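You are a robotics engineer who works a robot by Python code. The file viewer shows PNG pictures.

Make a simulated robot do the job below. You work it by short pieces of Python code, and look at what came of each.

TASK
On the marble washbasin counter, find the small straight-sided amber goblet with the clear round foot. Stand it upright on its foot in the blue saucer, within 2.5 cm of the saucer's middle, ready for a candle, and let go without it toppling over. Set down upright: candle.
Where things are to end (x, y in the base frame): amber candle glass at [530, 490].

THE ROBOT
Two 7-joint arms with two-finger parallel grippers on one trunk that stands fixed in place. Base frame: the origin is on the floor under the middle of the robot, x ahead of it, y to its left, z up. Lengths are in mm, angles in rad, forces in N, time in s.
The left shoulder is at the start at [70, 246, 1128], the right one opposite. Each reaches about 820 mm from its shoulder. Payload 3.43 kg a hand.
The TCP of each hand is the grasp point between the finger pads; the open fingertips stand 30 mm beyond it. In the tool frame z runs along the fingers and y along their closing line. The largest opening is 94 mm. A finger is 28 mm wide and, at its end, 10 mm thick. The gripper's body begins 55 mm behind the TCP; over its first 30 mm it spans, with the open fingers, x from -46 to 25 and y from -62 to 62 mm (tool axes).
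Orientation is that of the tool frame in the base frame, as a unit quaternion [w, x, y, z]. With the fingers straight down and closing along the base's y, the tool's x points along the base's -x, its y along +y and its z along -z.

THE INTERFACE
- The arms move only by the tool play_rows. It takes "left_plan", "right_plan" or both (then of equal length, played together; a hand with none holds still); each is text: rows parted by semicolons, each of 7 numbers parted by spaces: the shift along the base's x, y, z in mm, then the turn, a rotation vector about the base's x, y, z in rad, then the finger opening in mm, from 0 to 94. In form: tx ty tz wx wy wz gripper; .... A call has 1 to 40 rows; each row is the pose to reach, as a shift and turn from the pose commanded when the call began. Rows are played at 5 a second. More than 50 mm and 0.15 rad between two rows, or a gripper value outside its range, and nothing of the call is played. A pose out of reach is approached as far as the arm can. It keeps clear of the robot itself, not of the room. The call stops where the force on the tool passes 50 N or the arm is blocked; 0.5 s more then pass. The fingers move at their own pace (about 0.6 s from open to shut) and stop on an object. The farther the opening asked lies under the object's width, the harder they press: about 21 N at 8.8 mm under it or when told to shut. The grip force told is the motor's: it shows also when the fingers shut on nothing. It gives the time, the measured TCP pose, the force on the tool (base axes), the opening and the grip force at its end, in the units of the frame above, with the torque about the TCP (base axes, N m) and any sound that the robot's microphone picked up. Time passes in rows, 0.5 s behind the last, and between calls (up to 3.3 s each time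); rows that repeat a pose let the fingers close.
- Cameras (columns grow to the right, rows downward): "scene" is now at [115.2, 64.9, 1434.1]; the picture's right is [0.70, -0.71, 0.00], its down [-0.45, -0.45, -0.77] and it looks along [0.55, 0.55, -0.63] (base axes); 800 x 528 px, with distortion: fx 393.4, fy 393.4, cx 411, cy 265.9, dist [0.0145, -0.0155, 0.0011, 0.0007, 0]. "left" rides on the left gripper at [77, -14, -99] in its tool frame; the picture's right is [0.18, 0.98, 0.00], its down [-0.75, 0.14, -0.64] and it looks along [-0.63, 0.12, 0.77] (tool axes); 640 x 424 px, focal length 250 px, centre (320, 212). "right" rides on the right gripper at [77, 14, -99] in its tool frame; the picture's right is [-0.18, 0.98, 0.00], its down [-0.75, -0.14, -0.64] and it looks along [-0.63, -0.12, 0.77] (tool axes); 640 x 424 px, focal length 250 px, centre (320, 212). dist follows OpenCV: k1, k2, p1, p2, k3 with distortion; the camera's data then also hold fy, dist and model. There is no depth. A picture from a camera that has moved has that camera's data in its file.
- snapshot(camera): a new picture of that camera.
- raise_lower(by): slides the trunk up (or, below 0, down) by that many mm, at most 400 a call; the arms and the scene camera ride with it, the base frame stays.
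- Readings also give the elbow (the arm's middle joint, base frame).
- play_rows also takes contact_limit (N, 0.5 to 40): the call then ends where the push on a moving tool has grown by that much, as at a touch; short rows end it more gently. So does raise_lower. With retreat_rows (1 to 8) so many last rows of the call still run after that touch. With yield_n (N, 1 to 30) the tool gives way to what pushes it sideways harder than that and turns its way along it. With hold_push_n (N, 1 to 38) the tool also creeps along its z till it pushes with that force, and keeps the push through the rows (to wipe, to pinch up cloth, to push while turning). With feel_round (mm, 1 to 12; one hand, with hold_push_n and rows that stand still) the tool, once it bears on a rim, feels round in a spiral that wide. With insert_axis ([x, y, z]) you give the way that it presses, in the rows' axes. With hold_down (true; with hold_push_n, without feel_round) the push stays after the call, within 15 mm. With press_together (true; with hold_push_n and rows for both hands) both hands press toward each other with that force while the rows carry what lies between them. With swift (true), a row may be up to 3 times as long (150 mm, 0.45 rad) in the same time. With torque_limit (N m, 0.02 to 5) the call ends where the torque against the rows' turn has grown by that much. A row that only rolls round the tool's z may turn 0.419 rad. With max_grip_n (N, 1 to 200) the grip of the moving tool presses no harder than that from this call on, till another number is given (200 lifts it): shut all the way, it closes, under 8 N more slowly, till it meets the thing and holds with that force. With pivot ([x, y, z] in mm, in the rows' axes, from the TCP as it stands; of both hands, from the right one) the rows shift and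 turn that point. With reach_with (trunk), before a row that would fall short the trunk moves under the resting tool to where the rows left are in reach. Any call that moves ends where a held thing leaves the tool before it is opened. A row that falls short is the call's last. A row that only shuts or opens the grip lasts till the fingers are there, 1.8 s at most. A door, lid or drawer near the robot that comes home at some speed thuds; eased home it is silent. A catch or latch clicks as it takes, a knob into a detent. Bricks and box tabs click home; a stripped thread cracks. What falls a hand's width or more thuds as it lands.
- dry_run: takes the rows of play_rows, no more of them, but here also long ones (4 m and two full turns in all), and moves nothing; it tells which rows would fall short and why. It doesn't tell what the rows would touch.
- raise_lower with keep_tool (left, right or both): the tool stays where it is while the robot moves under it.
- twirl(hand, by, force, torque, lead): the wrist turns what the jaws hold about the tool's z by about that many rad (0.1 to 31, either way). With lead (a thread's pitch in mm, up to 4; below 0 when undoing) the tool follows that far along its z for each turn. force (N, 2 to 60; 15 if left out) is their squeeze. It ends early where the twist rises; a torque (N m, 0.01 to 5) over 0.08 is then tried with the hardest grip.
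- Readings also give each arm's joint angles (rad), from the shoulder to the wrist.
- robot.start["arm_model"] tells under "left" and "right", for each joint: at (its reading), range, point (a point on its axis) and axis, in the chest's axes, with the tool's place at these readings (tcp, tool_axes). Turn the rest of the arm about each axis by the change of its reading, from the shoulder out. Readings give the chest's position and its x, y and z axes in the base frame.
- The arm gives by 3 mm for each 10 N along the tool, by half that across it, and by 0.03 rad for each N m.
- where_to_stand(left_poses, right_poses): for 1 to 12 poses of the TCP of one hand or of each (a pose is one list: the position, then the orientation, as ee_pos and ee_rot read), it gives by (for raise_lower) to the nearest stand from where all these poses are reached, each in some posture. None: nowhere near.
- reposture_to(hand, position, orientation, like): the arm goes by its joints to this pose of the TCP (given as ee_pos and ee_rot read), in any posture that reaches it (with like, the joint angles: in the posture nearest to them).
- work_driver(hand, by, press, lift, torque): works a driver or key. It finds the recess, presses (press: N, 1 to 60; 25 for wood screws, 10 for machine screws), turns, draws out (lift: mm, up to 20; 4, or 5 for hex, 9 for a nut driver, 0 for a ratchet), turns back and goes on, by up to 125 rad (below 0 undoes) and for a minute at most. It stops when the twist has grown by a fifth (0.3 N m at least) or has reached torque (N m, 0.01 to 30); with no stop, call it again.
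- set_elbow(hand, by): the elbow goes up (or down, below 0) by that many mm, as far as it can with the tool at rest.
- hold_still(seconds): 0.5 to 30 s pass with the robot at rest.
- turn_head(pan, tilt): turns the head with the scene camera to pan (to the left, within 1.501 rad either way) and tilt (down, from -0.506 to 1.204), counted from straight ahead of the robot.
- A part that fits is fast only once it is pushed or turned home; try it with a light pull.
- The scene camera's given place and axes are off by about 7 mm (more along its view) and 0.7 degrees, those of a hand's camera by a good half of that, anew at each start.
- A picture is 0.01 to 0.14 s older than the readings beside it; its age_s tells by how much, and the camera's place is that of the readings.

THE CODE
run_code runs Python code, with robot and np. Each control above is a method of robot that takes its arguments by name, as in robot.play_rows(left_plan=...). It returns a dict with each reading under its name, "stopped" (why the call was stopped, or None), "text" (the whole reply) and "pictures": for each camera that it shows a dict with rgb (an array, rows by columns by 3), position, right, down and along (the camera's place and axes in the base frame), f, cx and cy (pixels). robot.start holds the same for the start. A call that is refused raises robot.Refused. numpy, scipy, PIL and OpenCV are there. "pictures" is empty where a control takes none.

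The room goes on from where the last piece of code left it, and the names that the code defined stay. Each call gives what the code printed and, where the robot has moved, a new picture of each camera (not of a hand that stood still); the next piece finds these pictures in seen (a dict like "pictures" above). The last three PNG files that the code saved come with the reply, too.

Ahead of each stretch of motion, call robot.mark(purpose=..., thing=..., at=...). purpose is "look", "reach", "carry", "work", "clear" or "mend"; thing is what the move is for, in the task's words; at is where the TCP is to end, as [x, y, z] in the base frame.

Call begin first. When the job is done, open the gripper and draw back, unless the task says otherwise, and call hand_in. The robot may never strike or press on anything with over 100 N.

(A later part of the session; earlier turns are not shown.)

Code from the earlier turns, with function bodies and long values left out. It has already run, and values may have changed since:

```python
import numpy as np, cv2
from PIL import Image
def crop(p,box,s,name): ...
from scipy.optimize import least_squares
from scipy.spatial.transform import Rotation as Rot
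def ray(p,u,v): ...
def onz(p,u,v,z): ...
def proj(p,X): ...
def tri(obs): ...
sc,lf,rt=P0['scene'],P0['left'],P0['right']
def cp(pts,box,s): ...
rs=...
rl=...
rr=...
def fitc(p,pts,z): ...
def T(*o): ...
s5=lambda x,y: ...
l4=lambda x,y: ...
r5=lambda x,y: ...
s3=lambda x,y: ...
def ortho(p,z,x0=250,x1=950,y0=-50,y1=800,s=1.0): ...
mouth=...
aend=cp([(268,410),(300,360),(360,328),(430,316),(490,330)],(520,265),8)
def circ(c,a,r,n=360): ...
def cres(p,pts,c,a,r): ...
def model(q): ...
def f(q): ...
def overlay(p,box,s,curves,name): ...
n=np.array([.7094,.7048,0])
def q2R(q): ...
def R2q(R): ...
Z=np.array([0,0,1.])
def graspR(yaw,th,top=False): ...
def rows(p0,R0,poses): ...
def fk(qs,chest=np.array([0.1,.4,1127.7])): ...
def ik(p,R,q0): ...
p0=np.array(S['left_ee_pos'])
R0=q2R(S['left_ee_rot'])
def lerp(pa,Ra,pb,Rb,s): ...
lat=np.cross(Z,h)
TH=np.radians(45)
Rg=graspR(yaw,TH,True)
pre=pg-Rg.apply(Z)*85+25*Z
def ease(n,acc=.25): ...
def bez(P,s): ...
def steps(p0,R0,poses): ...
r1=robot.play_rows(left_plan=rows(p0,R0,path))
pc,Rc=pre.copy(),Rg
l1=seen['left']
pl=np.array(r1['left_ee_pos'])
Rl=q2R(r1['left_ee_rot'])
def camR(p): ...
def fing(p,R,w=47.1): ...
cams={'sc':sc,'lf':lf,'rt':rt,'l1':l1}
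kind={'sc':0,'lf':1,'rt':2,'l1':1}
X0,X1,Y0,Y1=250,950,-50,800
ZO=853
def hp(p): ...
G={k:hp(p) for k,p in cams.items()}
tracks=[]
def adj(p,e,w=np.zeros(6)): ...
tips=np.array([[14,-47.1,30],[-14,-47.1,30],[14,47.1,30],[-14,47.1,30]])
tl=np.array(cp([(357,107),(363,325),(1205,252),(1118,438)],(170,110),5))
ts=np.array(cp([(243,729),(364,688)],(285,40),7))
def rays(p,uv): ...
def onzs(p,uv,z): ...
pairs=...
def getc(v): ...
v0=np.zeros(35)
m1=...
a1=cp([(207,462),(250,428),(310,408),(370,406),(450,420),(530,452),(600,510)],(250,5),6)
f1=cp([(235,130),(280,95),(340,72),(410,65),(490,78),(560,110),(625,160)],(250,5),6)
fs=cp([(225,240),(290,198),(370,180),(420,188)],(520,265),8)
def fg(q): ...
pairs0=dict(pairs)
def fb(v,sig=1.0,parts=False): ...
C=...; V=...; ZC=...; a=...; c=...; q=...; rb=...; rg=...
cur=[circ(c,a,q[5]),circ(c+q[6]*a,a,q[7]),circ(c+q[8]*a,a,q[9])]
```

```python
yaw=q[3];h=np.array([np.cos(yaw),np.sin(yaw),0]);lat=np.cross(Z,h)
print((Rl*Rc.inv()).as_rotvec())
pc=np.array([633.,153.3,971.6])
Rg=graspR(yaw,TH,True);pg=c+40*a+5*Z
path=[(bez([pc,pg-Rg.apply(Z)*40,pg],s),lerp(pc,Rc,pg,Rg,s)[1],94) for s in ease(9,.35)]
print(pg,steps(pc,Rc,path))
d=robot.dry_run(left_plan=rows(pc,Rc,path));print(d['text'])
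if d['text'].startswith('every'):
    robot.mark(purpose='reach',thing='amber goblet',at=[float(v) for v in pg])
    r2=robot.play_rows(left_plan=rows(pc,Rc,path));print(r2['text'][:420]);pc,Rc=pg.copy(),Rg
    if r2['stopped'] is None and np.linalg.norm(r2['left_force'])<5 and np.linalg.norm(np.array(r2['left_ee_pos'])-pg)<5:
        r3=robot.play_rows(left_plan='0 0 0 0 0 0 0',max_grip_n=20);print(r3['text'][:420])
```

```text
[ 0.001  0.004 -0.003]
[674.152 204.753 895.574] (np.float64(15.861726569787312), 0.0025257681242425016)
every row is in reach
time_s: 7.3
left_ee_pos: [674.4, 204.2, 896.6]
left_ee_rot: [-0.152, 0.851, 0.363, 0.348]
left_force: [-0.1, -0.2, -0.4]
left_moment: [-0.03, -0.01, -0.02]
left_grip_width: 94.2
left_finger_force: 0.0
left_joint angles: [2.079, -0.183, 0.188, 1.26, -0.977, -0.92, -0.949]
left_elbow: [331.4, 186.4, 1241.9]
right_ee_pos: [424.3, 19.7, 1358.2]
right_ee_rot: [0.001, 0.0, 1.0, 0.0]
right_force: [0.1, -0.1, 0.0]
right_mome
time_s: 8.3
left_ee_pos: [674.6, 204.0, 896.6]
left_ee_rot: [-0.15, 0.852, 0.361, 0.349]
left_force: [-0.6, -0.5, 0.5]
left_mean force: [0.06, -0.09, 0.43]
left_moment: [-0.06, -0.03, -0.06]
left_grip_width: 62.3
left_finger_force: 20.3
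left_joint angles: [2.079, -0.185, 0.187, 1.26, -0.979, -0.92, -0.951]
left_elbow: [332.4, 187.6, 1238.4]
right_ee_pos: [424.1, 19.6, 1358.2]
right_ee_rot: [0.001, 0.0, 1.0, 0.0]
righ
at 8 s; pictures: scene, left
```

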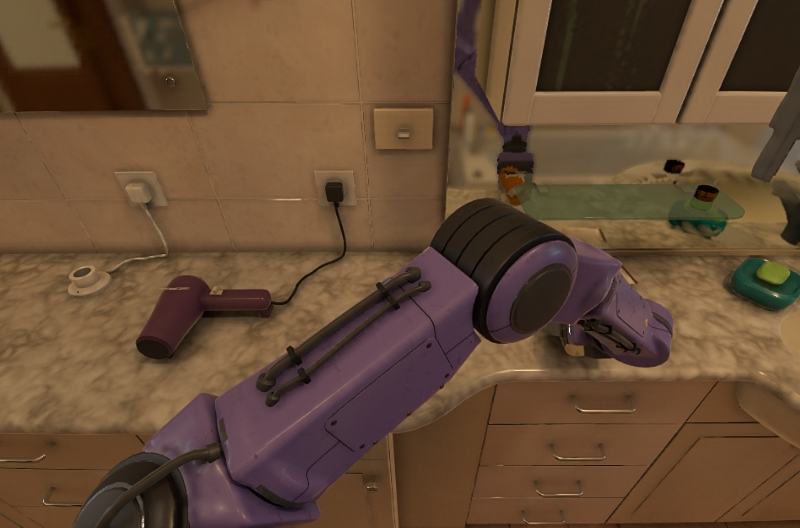

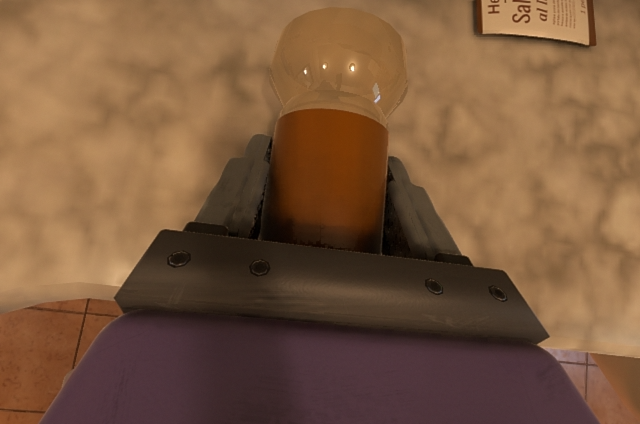

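```python
E=V[:18].reshape(3,6)
l2=adj(seen['left'],E[1]);pl2=np.array(r3['left_ee_pos']);Rl2=q2R(r3['left_ee_rot'])
print(Rl2.inv().apply(seen['left']['position']-pl2))
overlay(l2,(240,0,440,260),5,cur,'a.png')
pc=np.array([674.4,204.3,896.3])
ft=Rc.inv().apply(c+114*a-pc);at=Rc.inv().apply(a);print(ft,at)
SC=np.array([528.7,488.5,0]);ZF=ZC+5
def carry(psi,hover=28,N=28):
    Rp=Rot.from_rotvec(Z*psi)*Rot.from_rotvec(lat*(np.pi/2+.015))*Rc
    pp=SC+ZF*Z-Rp.apply(ft);ph=pp+hover*Z
    out=[]
    for s in ease(N):
        u=np.clip((s-.06)/.84,0,1);u=np.interp(u,np.linspace(0,1,101),np.r_[0,ease(100,.2)])
        out.append((bez([pc,pc+[-15,0,130],ph+[15,-50,75],ph],s),lerp(pc,Rc,ph,Rp,u)[1],0))
    return out,pp,Rp
for psi in (45,60,75,90):
    path,pp,Rp=carry(np.radians(psi));d=robot.dry_run(left_plan=rows(pc,Rc,path+[(pp,Rp,0),(pp-Rp.apply(Z)*90+30*Z,Rp,0)]))
    qq=np.array(r3['left_joint angles'])
    for p,R,g in path: qq,e=ik(p,R,qq)
    pts=fk(qq)[2];print(psi,pp,steps(pc,Rc,path),d['text'],qq.round(2),pts[3].round(),pts[5].round(),pts[5]@n)
path,pp,Rp=carry(np.radians(75));tt=np.array([.7048,-.7094,0]);qq=np.array(r3['left_joint angles'])
w=lambda X:np.array([X@n,X@tt,X[2]]).round()
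for p,R,g in path:
    qq,e=ik(p,R,qq);print(w(p),w(p+R.apply(ft)),round(circ(p+R.apply(ft),R.apply(at),35)[:,2].min()),w(p+R.apply([77,-14,-99])),w(p+R.apply([0,0,-190])),qq.round(2))
```

```text
[ 76.074 -15.353 -98.507]
[48.863 -0.492 56.005] [0.714 0.    0.701]
45 [529.059 494.671 937.453] (np.float64(19.54581152453655), 0.10512307329540757) left hand would fall short: row 30 (row 30: the arm is stretched; short by 30.0 mm and 0.0 rad; no clear posture reaches the last pose from here; it does with the tool turned by [0.367, -0.244, 0.262] rad about the base axes; with reach_with the robot looks for a place from which the rows are in reach) [ 2.    0.99  0.54  0.81  0.47 -2.   -1.38] [ 236.  481. 1175.] [ 526.  631. 1098.] 818.0133968489515
60 [527.449 494.553 937.453] (np.float64(19.5849206422716), 0.11146341351536179) every row is in reach [ 2.24  1.14  0.41  1.08  0.24 -1.63 -1.32] [ 189.  505. 1188.] [ 489.  626. 1098.] 788.0109401633886
75 [525.925 494.023 937.453] (np.float64(19.598114737173137), 0.11908701707437022) every row is in reach [ 2.55  1.28  0.23  1.31 -0.01 -1.31 -1.18] [ 144.  522. 1186.] [ 455.  611. 1098.] 753.3300163654948
90 [524.59  493.117 937.453] (np.float64(19.584546728546073), 0.12773935480622575) every row is in reach [ 2.96  1.27 -0.19  1.52 -0.14 -0.98 -1.07] [ 113.  525. 1202.] [ 426.  587. 1098.] 716.3365200139989
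[622. 330. 898.] [696. 328. 893.] 858 [ 606.  317. 1023.] [ 488.  334. 1033.] [ 2.08 -0.19  0.18  1.27 -0.98 -0.91 -0.94]
[622. 330. 904.] [696. 327. 899.] 864 [ 606.  316. 1028.] [ 488.  333. 1038.] [ 2.1  -0.18  0.19  1.28 -0.98 -0.92 -0.95]
[622. 328. 912.] [696. 325. 907.] 872 [ 606.  314. 1037.] [ 487.  331. 1047.] [ 2.13 -0.18  0.2   1.3  -0.97 -0.92 -0.95]
[622. 324. 923.] [696. 322. 918.] 883 [ 606.  311. 1047.] [ 487.  328. 1058.] [ 2.16 -0.17  0.2   1.32 -0.97 -0.93 -0.96]
[622. 319. 935.] [696. 315. 928.] 893 [ 609.  303. 1060.] [ 491.  322. 1072.] [ 2.2  -0.14  0.22  1.35 -0.95 -0.93 -0.98]
[624. 310. 947.] [697. 305. 937.] 902 [ 615.  291. 1072.] [ 499.  313. 1091.] [ 2.24 -0.09  0.24  1.38 -0.91 -0.93 -0.99]
[626. 300. 959.] [698. 291. 944.] 909 [ 625.  274. 1083.] [ 511.  301. 1111.] [ 2.28 -0.02  0.26  1.41 -0.86 -0.93 -1.02]
[629. 288. 970.] [699. 276. 948.] 914 [ 636.  253. 1091.] [ 526.  285. 1130.] [ 2.32  0.06  0.29  1.43 -0.8  -0.93 -1.04]
[633. 274. 979.] [700. 259. 951.] 918 [ 646.  231. 1097.] [ 543.  266. 1147.] [ 2.36  0.15  0.3   1.46 -0.74 -0.94 -1.06]
[637. 258. 987.] [701. 242. 953.] 921 [ 657.  207. 1101.] [ 560.  245. 1161.] [ 2.39  0.24  0.31  1.48 -0.68 -0.95 -1.07]
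[642. 242. 994.] [702. 224. 954.] 923 [ 667.  182. 1103.] [ 578.  222. 1172.] [ 2.42  0.33  0.32  1.5  -0.62 -0.96 -1.09]
[ 647.  225. 1000.] [702. 206. 954.] 925 [ 677.  157. 1102.] [ 596.  197. 1181.] [ 2.45  0.42  0.32  1.51 -0.57 -0.97 -1.1 ]
[ 653.  207. 1004.] [703. 188. 953.] 926 [ 686.  131. 1099.] [ 614.  170. 1187.] [ 2.47  0.51  0.32  1.52 -0.52 -0.99 -1.12]
[ 659.  189. 1008.] [703. 170. 951.] 927 [ 694.  104. 1095.] [ 632.  142. 1190.] [ 2.5   0.6   0.31  1.53 -0.46 -1.01 -1.13]
[ 665.  170. 1010.] [704. 153. 949.] 927 [ 702.   78. 1088.] [ 649.  113. 1190.] [ 2.52  0.7   0.3   1.53 -0.41 -1.04 -1.14]
[ 671.  152. 1011.] [704. 136. 946.] 927 [ 708.   53. 1080.] [ 666.   84. 1188.] [ 2.54  0.78  0.29  1.52 -0.35 -1.07 -1.14]
[ 677.  133. 1011.] [704. 121. 943.] 926 [ 713.   28. 1071.] [ 682.   54. 1183.] [ 2.56  0.87  0.27  1.51 -0.3  -1.1  -1.14]
[ 683.  116. 1009.] [704. 106. 939.] 926 [ 717.    5. 1060.] [ 696.   25. 1176.] [ 2.58  0.95  0.26  1.5  -0.25 -1.13 -1.14]
[ 690.   99. 1007.] [704.  92. 934.] 925 [ 720.  -17. 1047.] [ 709.   -3. 1166.] [ 2.6   1.03  0.25  1.48 -0.19 -1.17 -1.13]
[ 696.   82. 1004.] [704.  80. 930.] 924 [ 721.  -37. 1034.] [ 721.  -31. 1154.] [ 2.61  1.11  0.24  1.45 -0.14 -1.2  -1.12]
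[701.  67. 999.] [704.  69. 925.] 922 [ 722.  -55. 1021.] [ 730.  -56. 1141.] [ 2.61  1.17  0.23  1.42 -0.09 -1.23 -1.11]
[706.  54. 993.] [706.  58. 919.] 918 [ 724.  -70. 1010.] [ 738.  -76. 1129.] [ 2.61  1.22  0.22  1.4  -0.05 -1.26 -1.11]
[711.  42. 987.] [709.  48. 913.] 913 [ 727.  -82. 1001.] [ 743.  -90. 1119.] [ 2.61  1.25  0.22  1.37 -0.04 -1.28 -1.12]
[715.  34. 981.] [713.  39. 906.] 906 [731. -91. 994.] [ 747.  -99. 1113.] [ 2.6   1.27  0.22  1.35 -0.03 -1.3  -1.13]
[718.  27. 975.] [716.  33. 900.] 900 [733. -97. 988.] [ 750. -105. 1107.] [ 2.58  1.27  0.22  1.34 -0.02 -1.31 -1.15]
[720.  23. 970.] [718.  29. 896.] 895 [ 735. -101.  983.] [ 752. -109. 1102.] [ 2.57  1.28  0.22  1.32 -0.02 -1.31 -1.17]
[721.  21. 967.] [719.  27. 892.] 892 [ 737. -104.  980.] [ 753. -112. 1099.] [ 2.56  1.28  0.22  1.32 -0.01 -1.31 -1.18]
[721.  20. 965.] [719.  26. 891.] 891 [ 737. -104.  979.] [ 753. -112. 1098.] [ 2.55  1.28  0.23  1.31 -0.01 -1.31 -1.18]
at 8 s; pictures: scene, a.png
```

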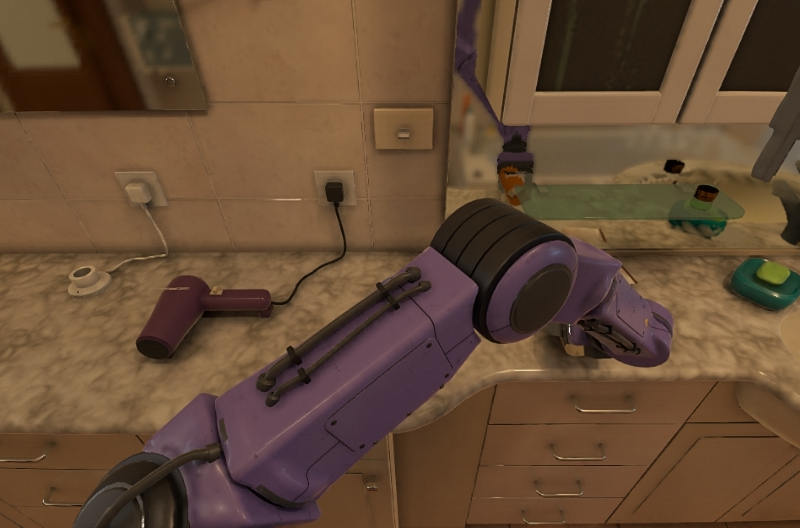

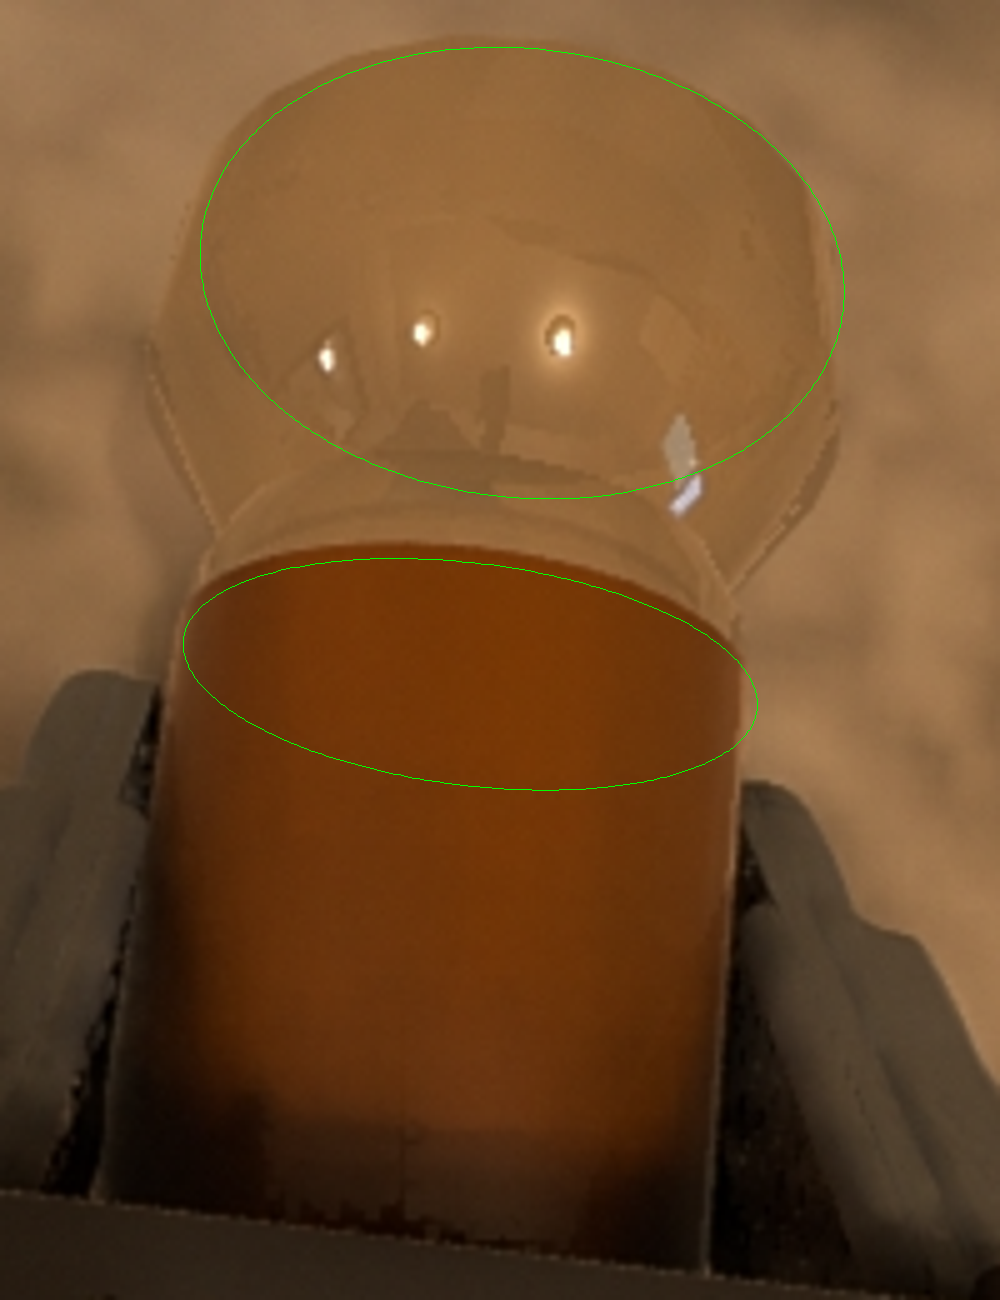

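```python
b2=cp([(218,530),(180,460),(150,390),(150,340),(175,260),(205,175),(235,125),(300,75),(380,47),(470,35),(570,42),(660,72),(740,120),(800,180),(820,260),(835,360),(838,440),(810,510),(770,555),(735,590)],(240,0),5)
b1=cp([(218,425),(190,360),(174,295),(198,205),(235,130),(280,95),(340,72),(410,65),(490,78),(560,110),(625,160),(660,220),(672,300),(676,380),(650,435),(610,485)],(250,5),6)
bs=cp([(250,405),(210,355),(198,300),(225,240),(290,198),(370,180),(440,200),(490,255),(510,300)],(520,265),8)
s1=cp([(122,960),(143,820),(165,680),(190,540),(574,1020),(586,850),(598,680),(606,540)],(250,5),6)
s2=cp([(103,1170),(130,960),(160,750),(188,610),(708,1240),(722,1000),(735,780),(742,670)],(240,0),5)
im=np.full((500,1400,3),255,np.uint8)
for p,pts,col in[(l2,b2+s2,(255,0,0)),(C['l1'],b1+s1,(0,160,0)),(C['sc'],bs,(0,0,255))]:
    o=[]
    for u,v in pts:
        X=p['position']+np.outer(np.arange(50,1100,.5),ray(p,u,v))-c;l=X@a;r_=np.linalg.norm(X-np.outer(l,a),axis=1);k=r_.argmin();o.append((round(l[k]),round(float(r_[k]),1)))
        m=r_<50;cv2.polylines(im,[np.stack([l[m]*9,500-r_[m]*9],1).astype(np.int32)],False,col,1)
    print(o)
for x in range(0,150,10):cv2.putText(im,str(x),(x*9,490),0,.5,(0,0,0));cv2.line(im,(x*9,470),(x*9,500),(0,0,0))
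Image.fromarray(im).save('a.png')
```

```text
[(84, 27.5), (89, 32.2), (94, 36.0), (99, 36.7), (109, 35.5), (118, 33.9), (125, 31.7), (134, 26.0), (140, 18.2), (145, 8.8), (146, 2.2), (143, 12.2), (136, 21.2), (128, 28.0), (119, 30.8), (107, 33.2), (98, 34.3), (92, 32.4), (88, 29.0), (84, 26.0), (19, 29.5), (39, 29.9), (60, 30.0), (74, 29.3), (19, 30.2), (42, 29.1), (64, 28.0), (76, 27.6)]
[(82, 27.2), (90, 32.1), (98, 35.3), (112, 33.7), (125, 30.0), (133, 24.5), (139, 16.5), (143, 6.7), (143, 5.0), (139, 15.6), (131, 25.7), (122, 31.5), (109, 34.3), (97, 36.0), (89, 33.2), (82, 28.3), (6, 30.9), (25, 30.5), (45, 29.9), (65, 29.0), (5, 31.0), (29, 30.3), (54, 29.5), (74, 28.6)]
[(84, 29.3), (103, 33.7), (121, 31.4), (138, 19.8), (144, 1.3), (139, 18.0), (124, 30.6), (102, 35.1), (87, 34.5)]
at 8 s; pictures: a.png
```

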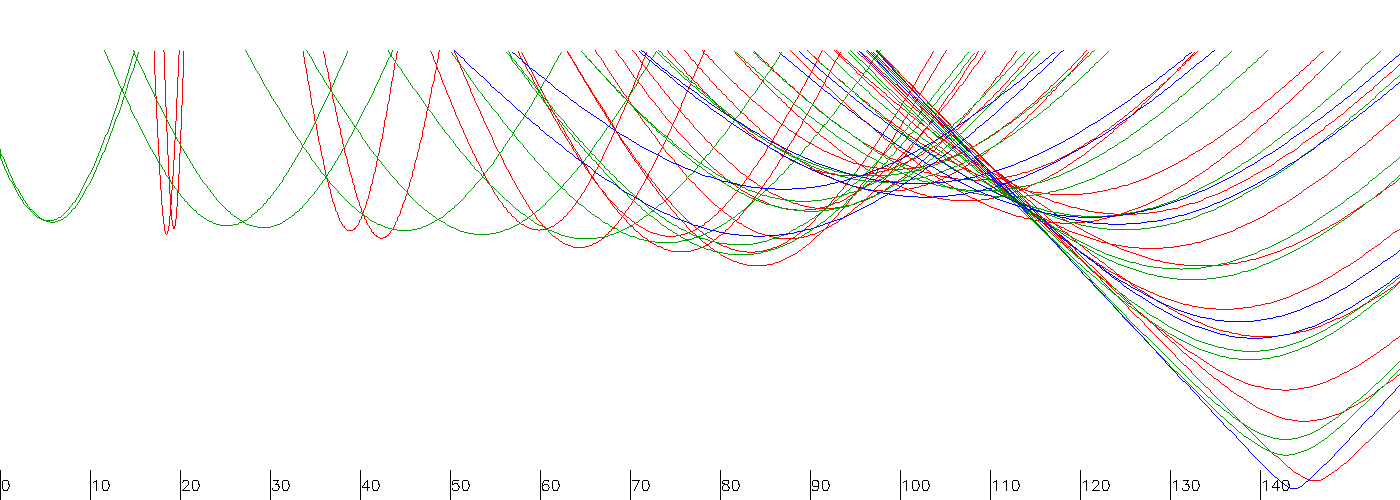

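```python
a2=np.cos(.03)*h+np.sin(.03)*Z
ft=Rc.inv().apply(c+115*a2-pc);at=Rc.inv().apply(a2)
Rp=Rot.from_rotvec(Z*np.radians(75))*Rot.from_rotvec(lat*(np.pi/2+.03))*Rc
pp=SC+ZF*Z-Rp.apply(ft);ph=pp+32*Z;print(Rp.apply(at),pp)
path=[]
for s in ease(28):
    u=np.clip((s-.06)/.86,0,1);u=np.interp(u,np.linspace(0,1,101),np.r_[0,ease(100,.2)])
    path.append((bez([pc,pc-30*n+115*Z,ph-25*n+45*tt+65*Z,ph],s),lerp(pc,Rc,ph,Rp,u)[1],0))
d=robot.dry_run(left_plan=rows(pc,Rc,path));print(d['text'],steps(pc,Rc,path))
print([round(circ(p+R.apply(ft),R.apply(at),35)[:,2].min()) for p,R,g in path])
if d['text'].startswith('every'):
    robot.mark(purpose='carry',thing='amber goblet',at=[float(v) for v in pp])
    r4=robot.play_rows(left_plan=rows(pc,Rc,path));print(r4['stopped'],r4['text']);pc,Rc=ph.copy(),Rp
```

```text
[ 0. -0. -1.] [526.582 492.94  938.377]
every row is in reach (np.float64(20.180173839770653), 0.11692422147053834)
[860, 865, 873, 882, 892, 900, 905, 909, 913, 915, 917, 919, 920, 921, 921, 921, 921, 921, 920, 920, 919, 917, 913, 908, 903, 899, 896, 895]
None time_s: 14.3
left_ee_pos: [526.8, 492.8, 970.1]
left_ee_rot: [0.343, 0.452, 0.8, -0.193]
left_force: [-0.2, -0.5, -1.6]
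left_moment: [0.07, 0.0, 0.03]
left_grip_width: 61.4
left_finger_force: 19.4
left_joint angles: [2.569, 1.285, 0.222, 1.316, -0.005, -1.321, -1.173]
left_elbow: [141.2, 522.6, 1182.1]
right_ee_pos: [423.7, 21.3, 1357.1]
right_ee_rot: [0.001, 0.0, 1.0, 0.0]
right_force: [0.6, -0.5, 0.0]
right_moment: [0.01, 0.04, -0.02]
right_grip_width: 94.2
right_finger_force: 0.0
right_joint angles: [2.71, -0.213, 0.796, 0.649, 1.025, -2.766, 1.929]
right_elbow: [205.4, -163.2, 1370.9]
left joints allow a turn about the tool's z of: [1.92, -4.712]
trunk travel left (down, up): [-708.0, 132.0]
chest position: [0.3, 0.7, 1127.3]
chest axes: [[1.0, 0.0, -0.0003], [0.0, 1.0, -0.0005], [0.0003, 0.0005, 1.0]]
head pan, tilt: [0.782, 0.686]
at 14 s; pictures: scene, left
```

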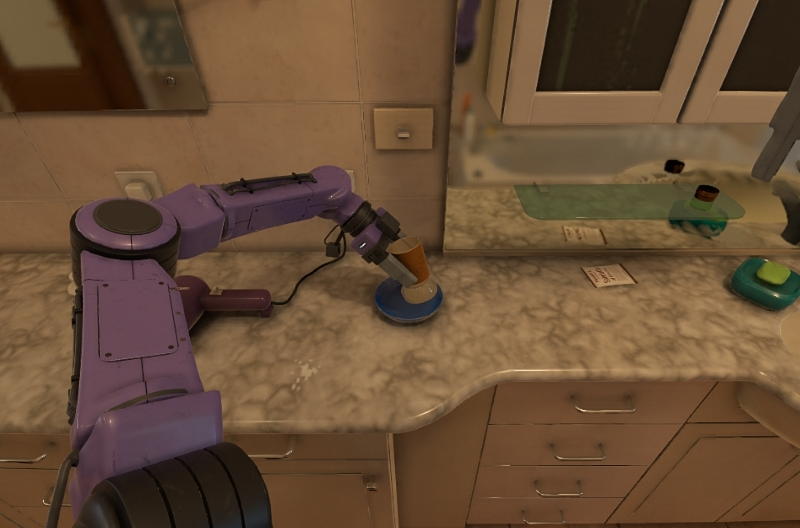

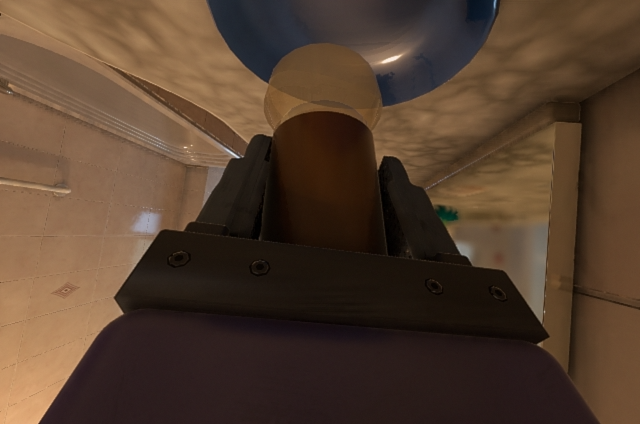

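```python
l3=adj(seen['left'],E[1]);sc3=adj(seen['scene'],E[0])
crop(sc3,(360,215,460,330),10,'a.png');crop(l3,(230,20,430,270),5,'b.png')
def gob(c,a): return [circ(c+l*a,a,r) for l,r in[(0,31.1),(71.6,29.2),(97,35),(114,32)]]
a3=Rc.apply(at);c3=pc+Rc.apply(ft)-115*a3
overlay(sc3,(360,215,460,330),10,gob(c3,a3),'c.png')
```

```text
at 14 s; pictures: a.png, b.png, c.png
```

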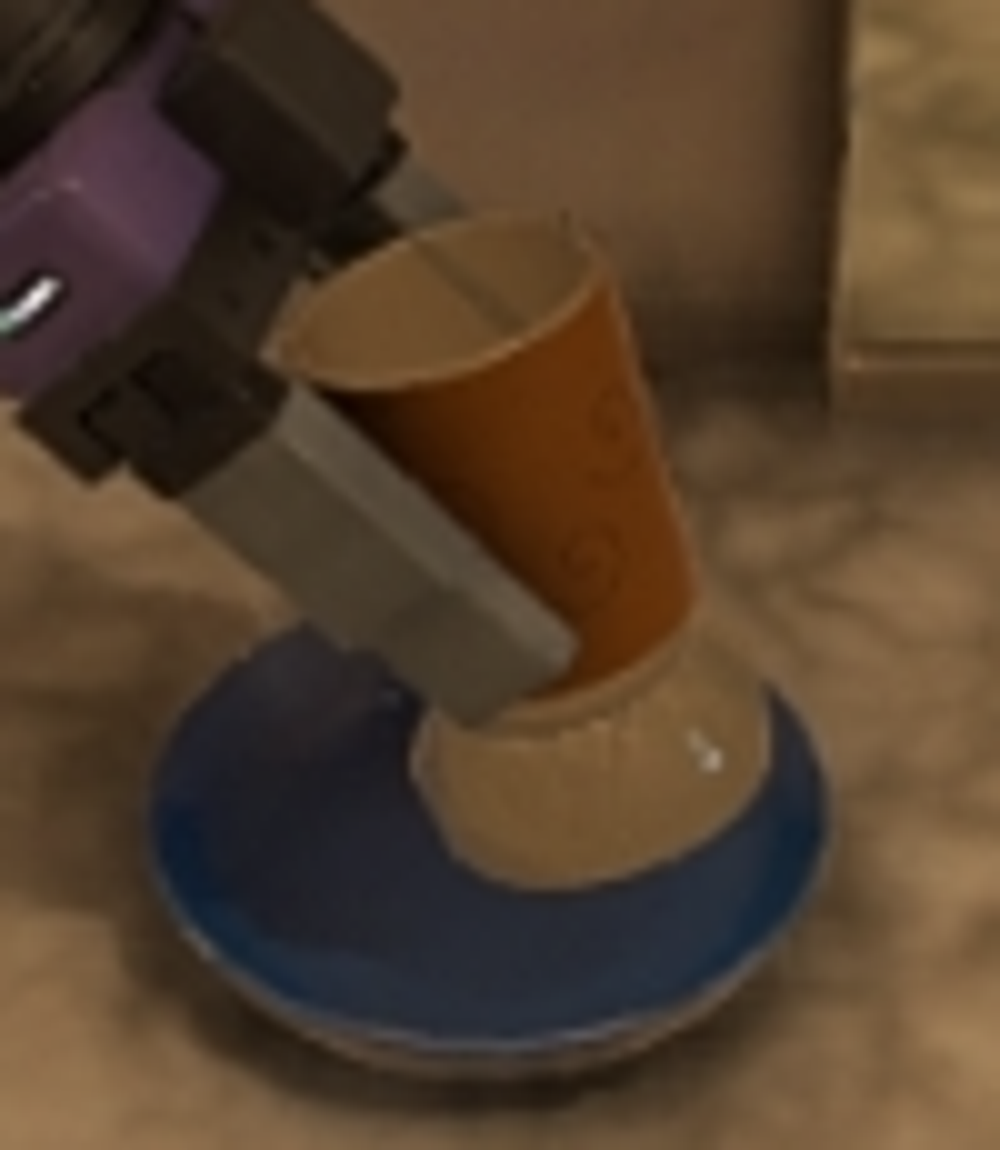

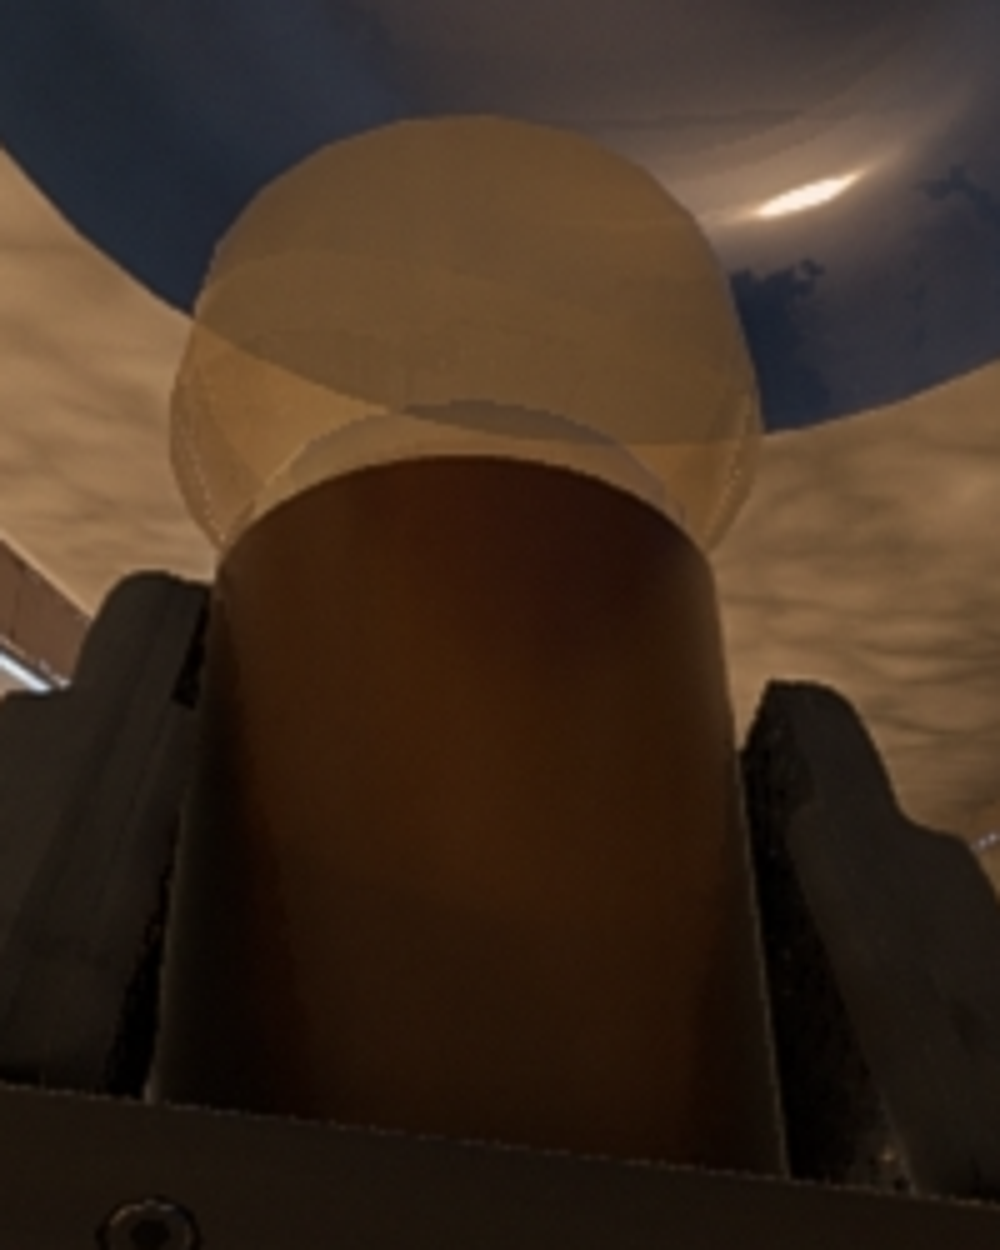

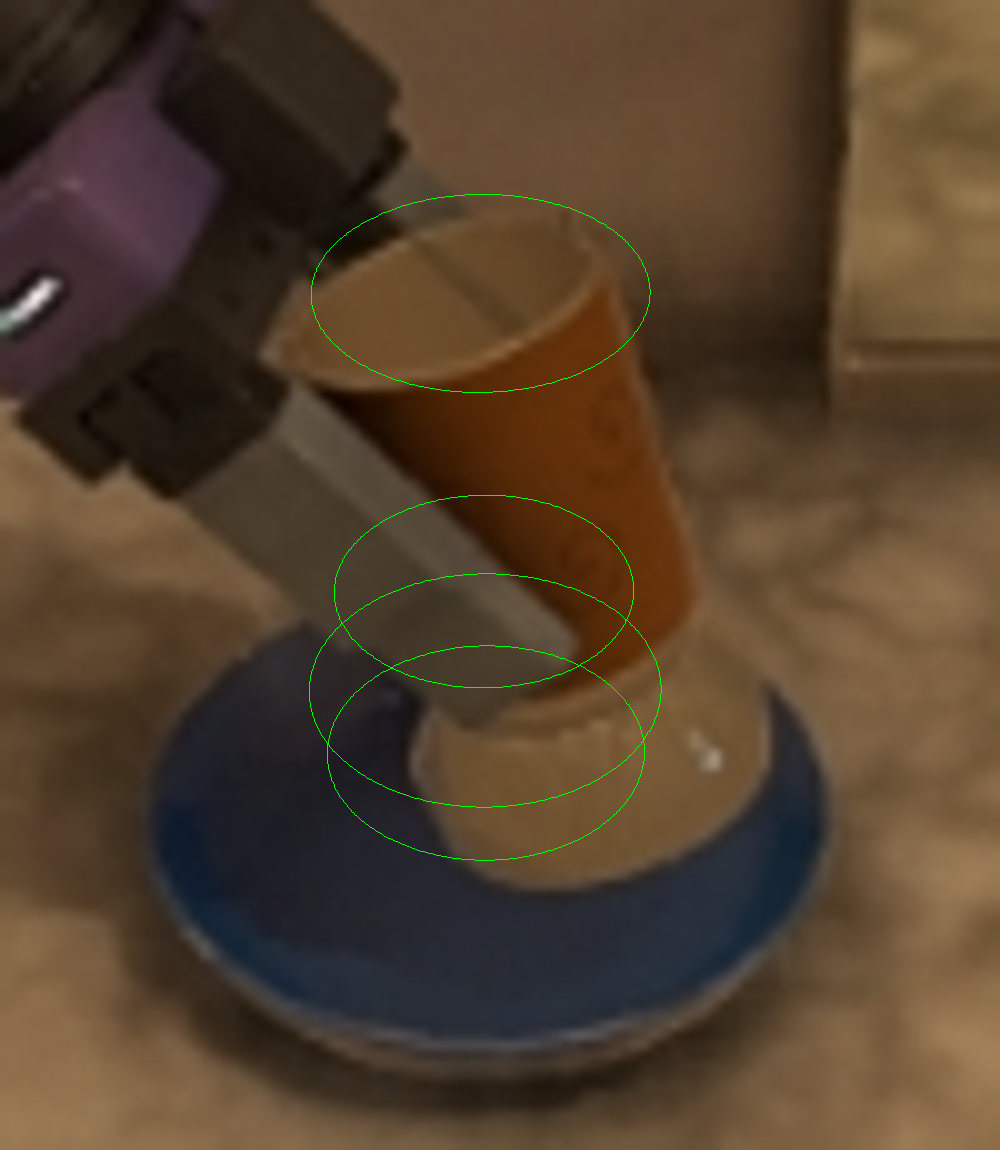

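```python
def cdist(p,pts,C3):
    uv=proj(p,C3);out=[]
    for pt in pts:
        k=np.linalg.norm(uv[:-1]-pt,axis=1).argmin();t=uv[k+1]-uv[k];dd=np.array(pt)-uv[k];out.append((t[0]*dd[1]-t[1]*dd[0])/np.linalg.norm(t))
    return out
def sdist(p,pts,c,a):
    out=[]
    for u,v in pts:
        d=ray(p,u,v);t,l=np.linalg.lstsq(np.stack([d,-a],1),c-p['position'],rcond=None)[0]
        out.append((np.linalg.norm(p['position']+t*d-c-l*a)-(31.1-l*.033))/t*p['f'])
    return out
def fitgob(circs,sides,c0,a0):
    def ax(q): a=np.array([q[3],q[4],-1.]);return a/np.linalg.norm(a)
    def f(q):
        c,a=q[:3],ax(q);o=[]
        for p,pts,l,r in circs:o+=cdist(p,pts,circ(c+l*a,a,r,720))
        for p,pts in sides:o+=sdist(p,pts,c,a)
        return np.array(o)
    r=least_squares(f,[*c0,a0[0]/-a0[2],a0[1]/-a0[2]],x_scale='jac');return r.x[:3],ax(r.x),r.fun.std()
B=(360,215)
m3=cp([(266,350),(300,295),(380,248),(460,217),(540,210),(590,235),(606,265),(570,315),(500,358),(420,384),(340,388)],B,10)
e3=cp([(530,700),(590,686),(650,650),(690,610)],B,10)
f3=cp([(455,858),(500,882),(560,890),(630,878),(700,845),(750,800)],B,10)
sd3=cp([(627,320),(660,450),(690,560)],B,10)
B=(230,20)
el=cp([(225,555),(270,510),(340,473),(440,455),(530,458),(610,482),(680,527)],B,5)
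fl=cp([(218,245),(265,188),(330,145),(405,120),(490,115),(570,130),(640,168),(695,220)],B,5)
sl=cp([(148,1090),(172,900),(192,750),(212,610),(790,1160),(765,960),(742,770),(720,610)],B,5)
a0=np.array([.25,-.22,-.94])
for cs,sd in[([(sc3,m3,0,31.1),(sc3,e3,71.6,29.2),(sc3,f3,114,32)],[(sc3,sd3)]),([(l3,el,71.6,29.2),(l3,fl,114,32)],[(l3,sl)]),([(sc3,m3,0,31.1),(sc3,e3,71.6,29.2),(sc3,f3,114,32),(l3,el,71.6,29.2),(l3,fl,114,32)],[(sc3,sd3),(l3,sl)])]:
    c4,a4,e=fitgob(cs,sd,c3+[-5,5,0],a0);print(c4,a4,e,np.degrees(np.arccos(-a4[2])),Rc.inv().apply(a4),Rc.inv().apply(c4-pc),c4+114*a4)
overlay(sc3,(360,215,460,330),10,gob(c4,a4)+fing(pc,Rc,30.7)+[circ(V[19:22],Z,V[22])],'a.png');overlay(l3,(190,0,510,270),4,gob(c4,a4)+fing(pc,Rc,30.7)+[circ(V[19:22],Z,V[22])],'b.png')
```

```text
[ 520.55   490.927 1011.581] [ 0.104 -0.286 -0.953] 0.3485574920555986 17.693754855652806 [ 0.489 -0.06   0.87 ] [-29.032  -6.202 -29.274] [532.361 458.355 902.974]
[ 526.333  497.057 1007.343] [ 0.088 -0.306 -0.948] 0.44602003180162986 18.55735408819666 [ 0.48  -0.083  0.874] [-24.409   1.922 -28.   ] [536.382 462.196 899.27 ]
[ 526.795  496.155 1006.726] [ 0.088 -0.304 -0.949] 0.5581552588566024 18.433114791199074 [ 0.481 -0.082  0.873] [-24.654   1.849 -26.84 ] [536.842 461.536 898.575]
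at 14 s; pictures: a.png, b.png
```

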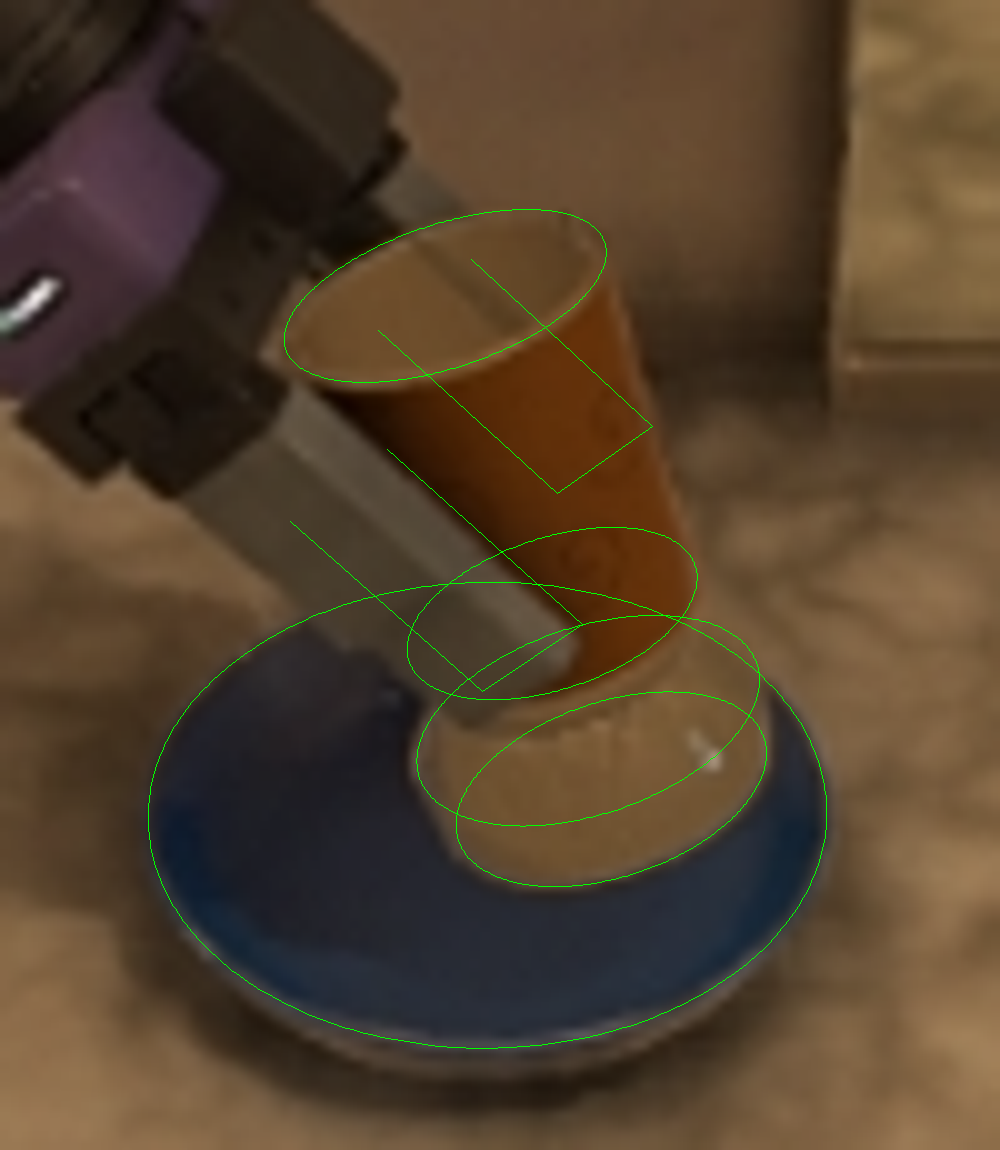

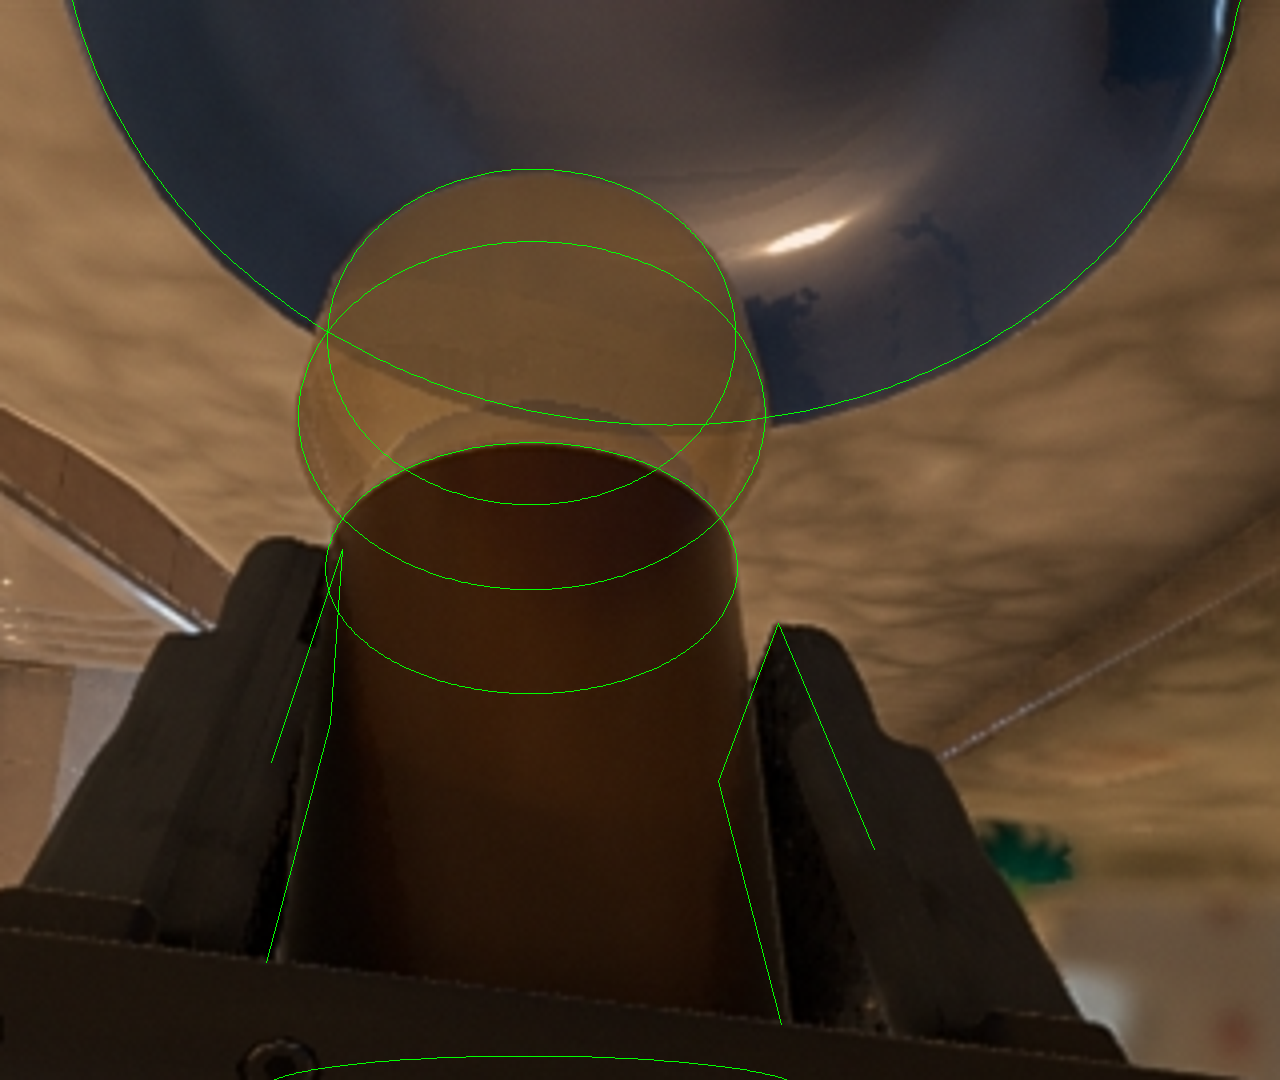

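```python
a4=np.array([.092,-.300,-.95]);a4/=np.linalg.norm(a4);F4=np.array([536.8,461.5,899.])
ft=Rc.inv().apply(F4-pc);at=Rc.inv().apply(a4)
ax=np.cross(a4,-Z);dR=ax/np.linalg.norm(ax)*np.arccos(-a4[2])
Fg=np.array([528.3,487.8,879.]);path=[]
for s in ease(8,.4):
    R=Rot.from_rotvec(dR*s)*Rc;F=bez([F4,Fg+15*Z,Fg],s);path.append((F-R.apply(ft),R,0))
d=robot.dry_run(left_plan=rows(pc,Rc,path));print(d['text'],steps(pc,Rc,path),path[-1][0])
if d['text'].startswith('every'):
    robot.mark(purpose='carry',thing='amber goblet',at=[float(v) for v in path[-1][0]-15*Z])
    r5=robot.play_rows(left_plan=rows(pc,Rc,path));print(r5['stopped'],r5['text'][:400]);pc,Rc=path[-1][0].copy(),path[-1][1]
    l5=adj(robot.snapshot(camera='left')['pictures']['left'],E[1]);sc5=adj(robot.snapshot(camera='scene')['pictures']['scene'],E[0])
    cv=gob(Fg+114*Z,-Z)+[circ(V[19:22],Z,V[22])]
    overlay(sc5,(360,215,460,330),10,cv,'a.png');overlay(l5,(130,0,510,270),4,cv,'b.png')
```

```text
every row is in reach (np.float64(3.8324956151449423), 0.05584966360689716) [525.135 496.243 957.143]
None time_s: 17.0
left_ee_pos: [524.3, 496.5, 956.6]
left_ee_rot: [0.236, 0.489, 0.835, -0.091]
left_force: [0.5, 0.2, -2.0]
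left_moment: [0.0, 0.05, -0.01]
left_grip_width: 61.4
left_finger_force: 18.9
left_joint angles: [2.672, 1.145, 0.075, 1.428, -0.272, -1.173, -1.075]
left_elbow: [149.9, 508.8, 1222.4]
right_ee_pos: [423.8, 21.2, 1357.1]
right_ee_rot: [0.001, 0.0, 1.0, 0.0]
right_force: [0.1, 0.1
at 17 s; pictures: scene, left, a.png, b.png
```

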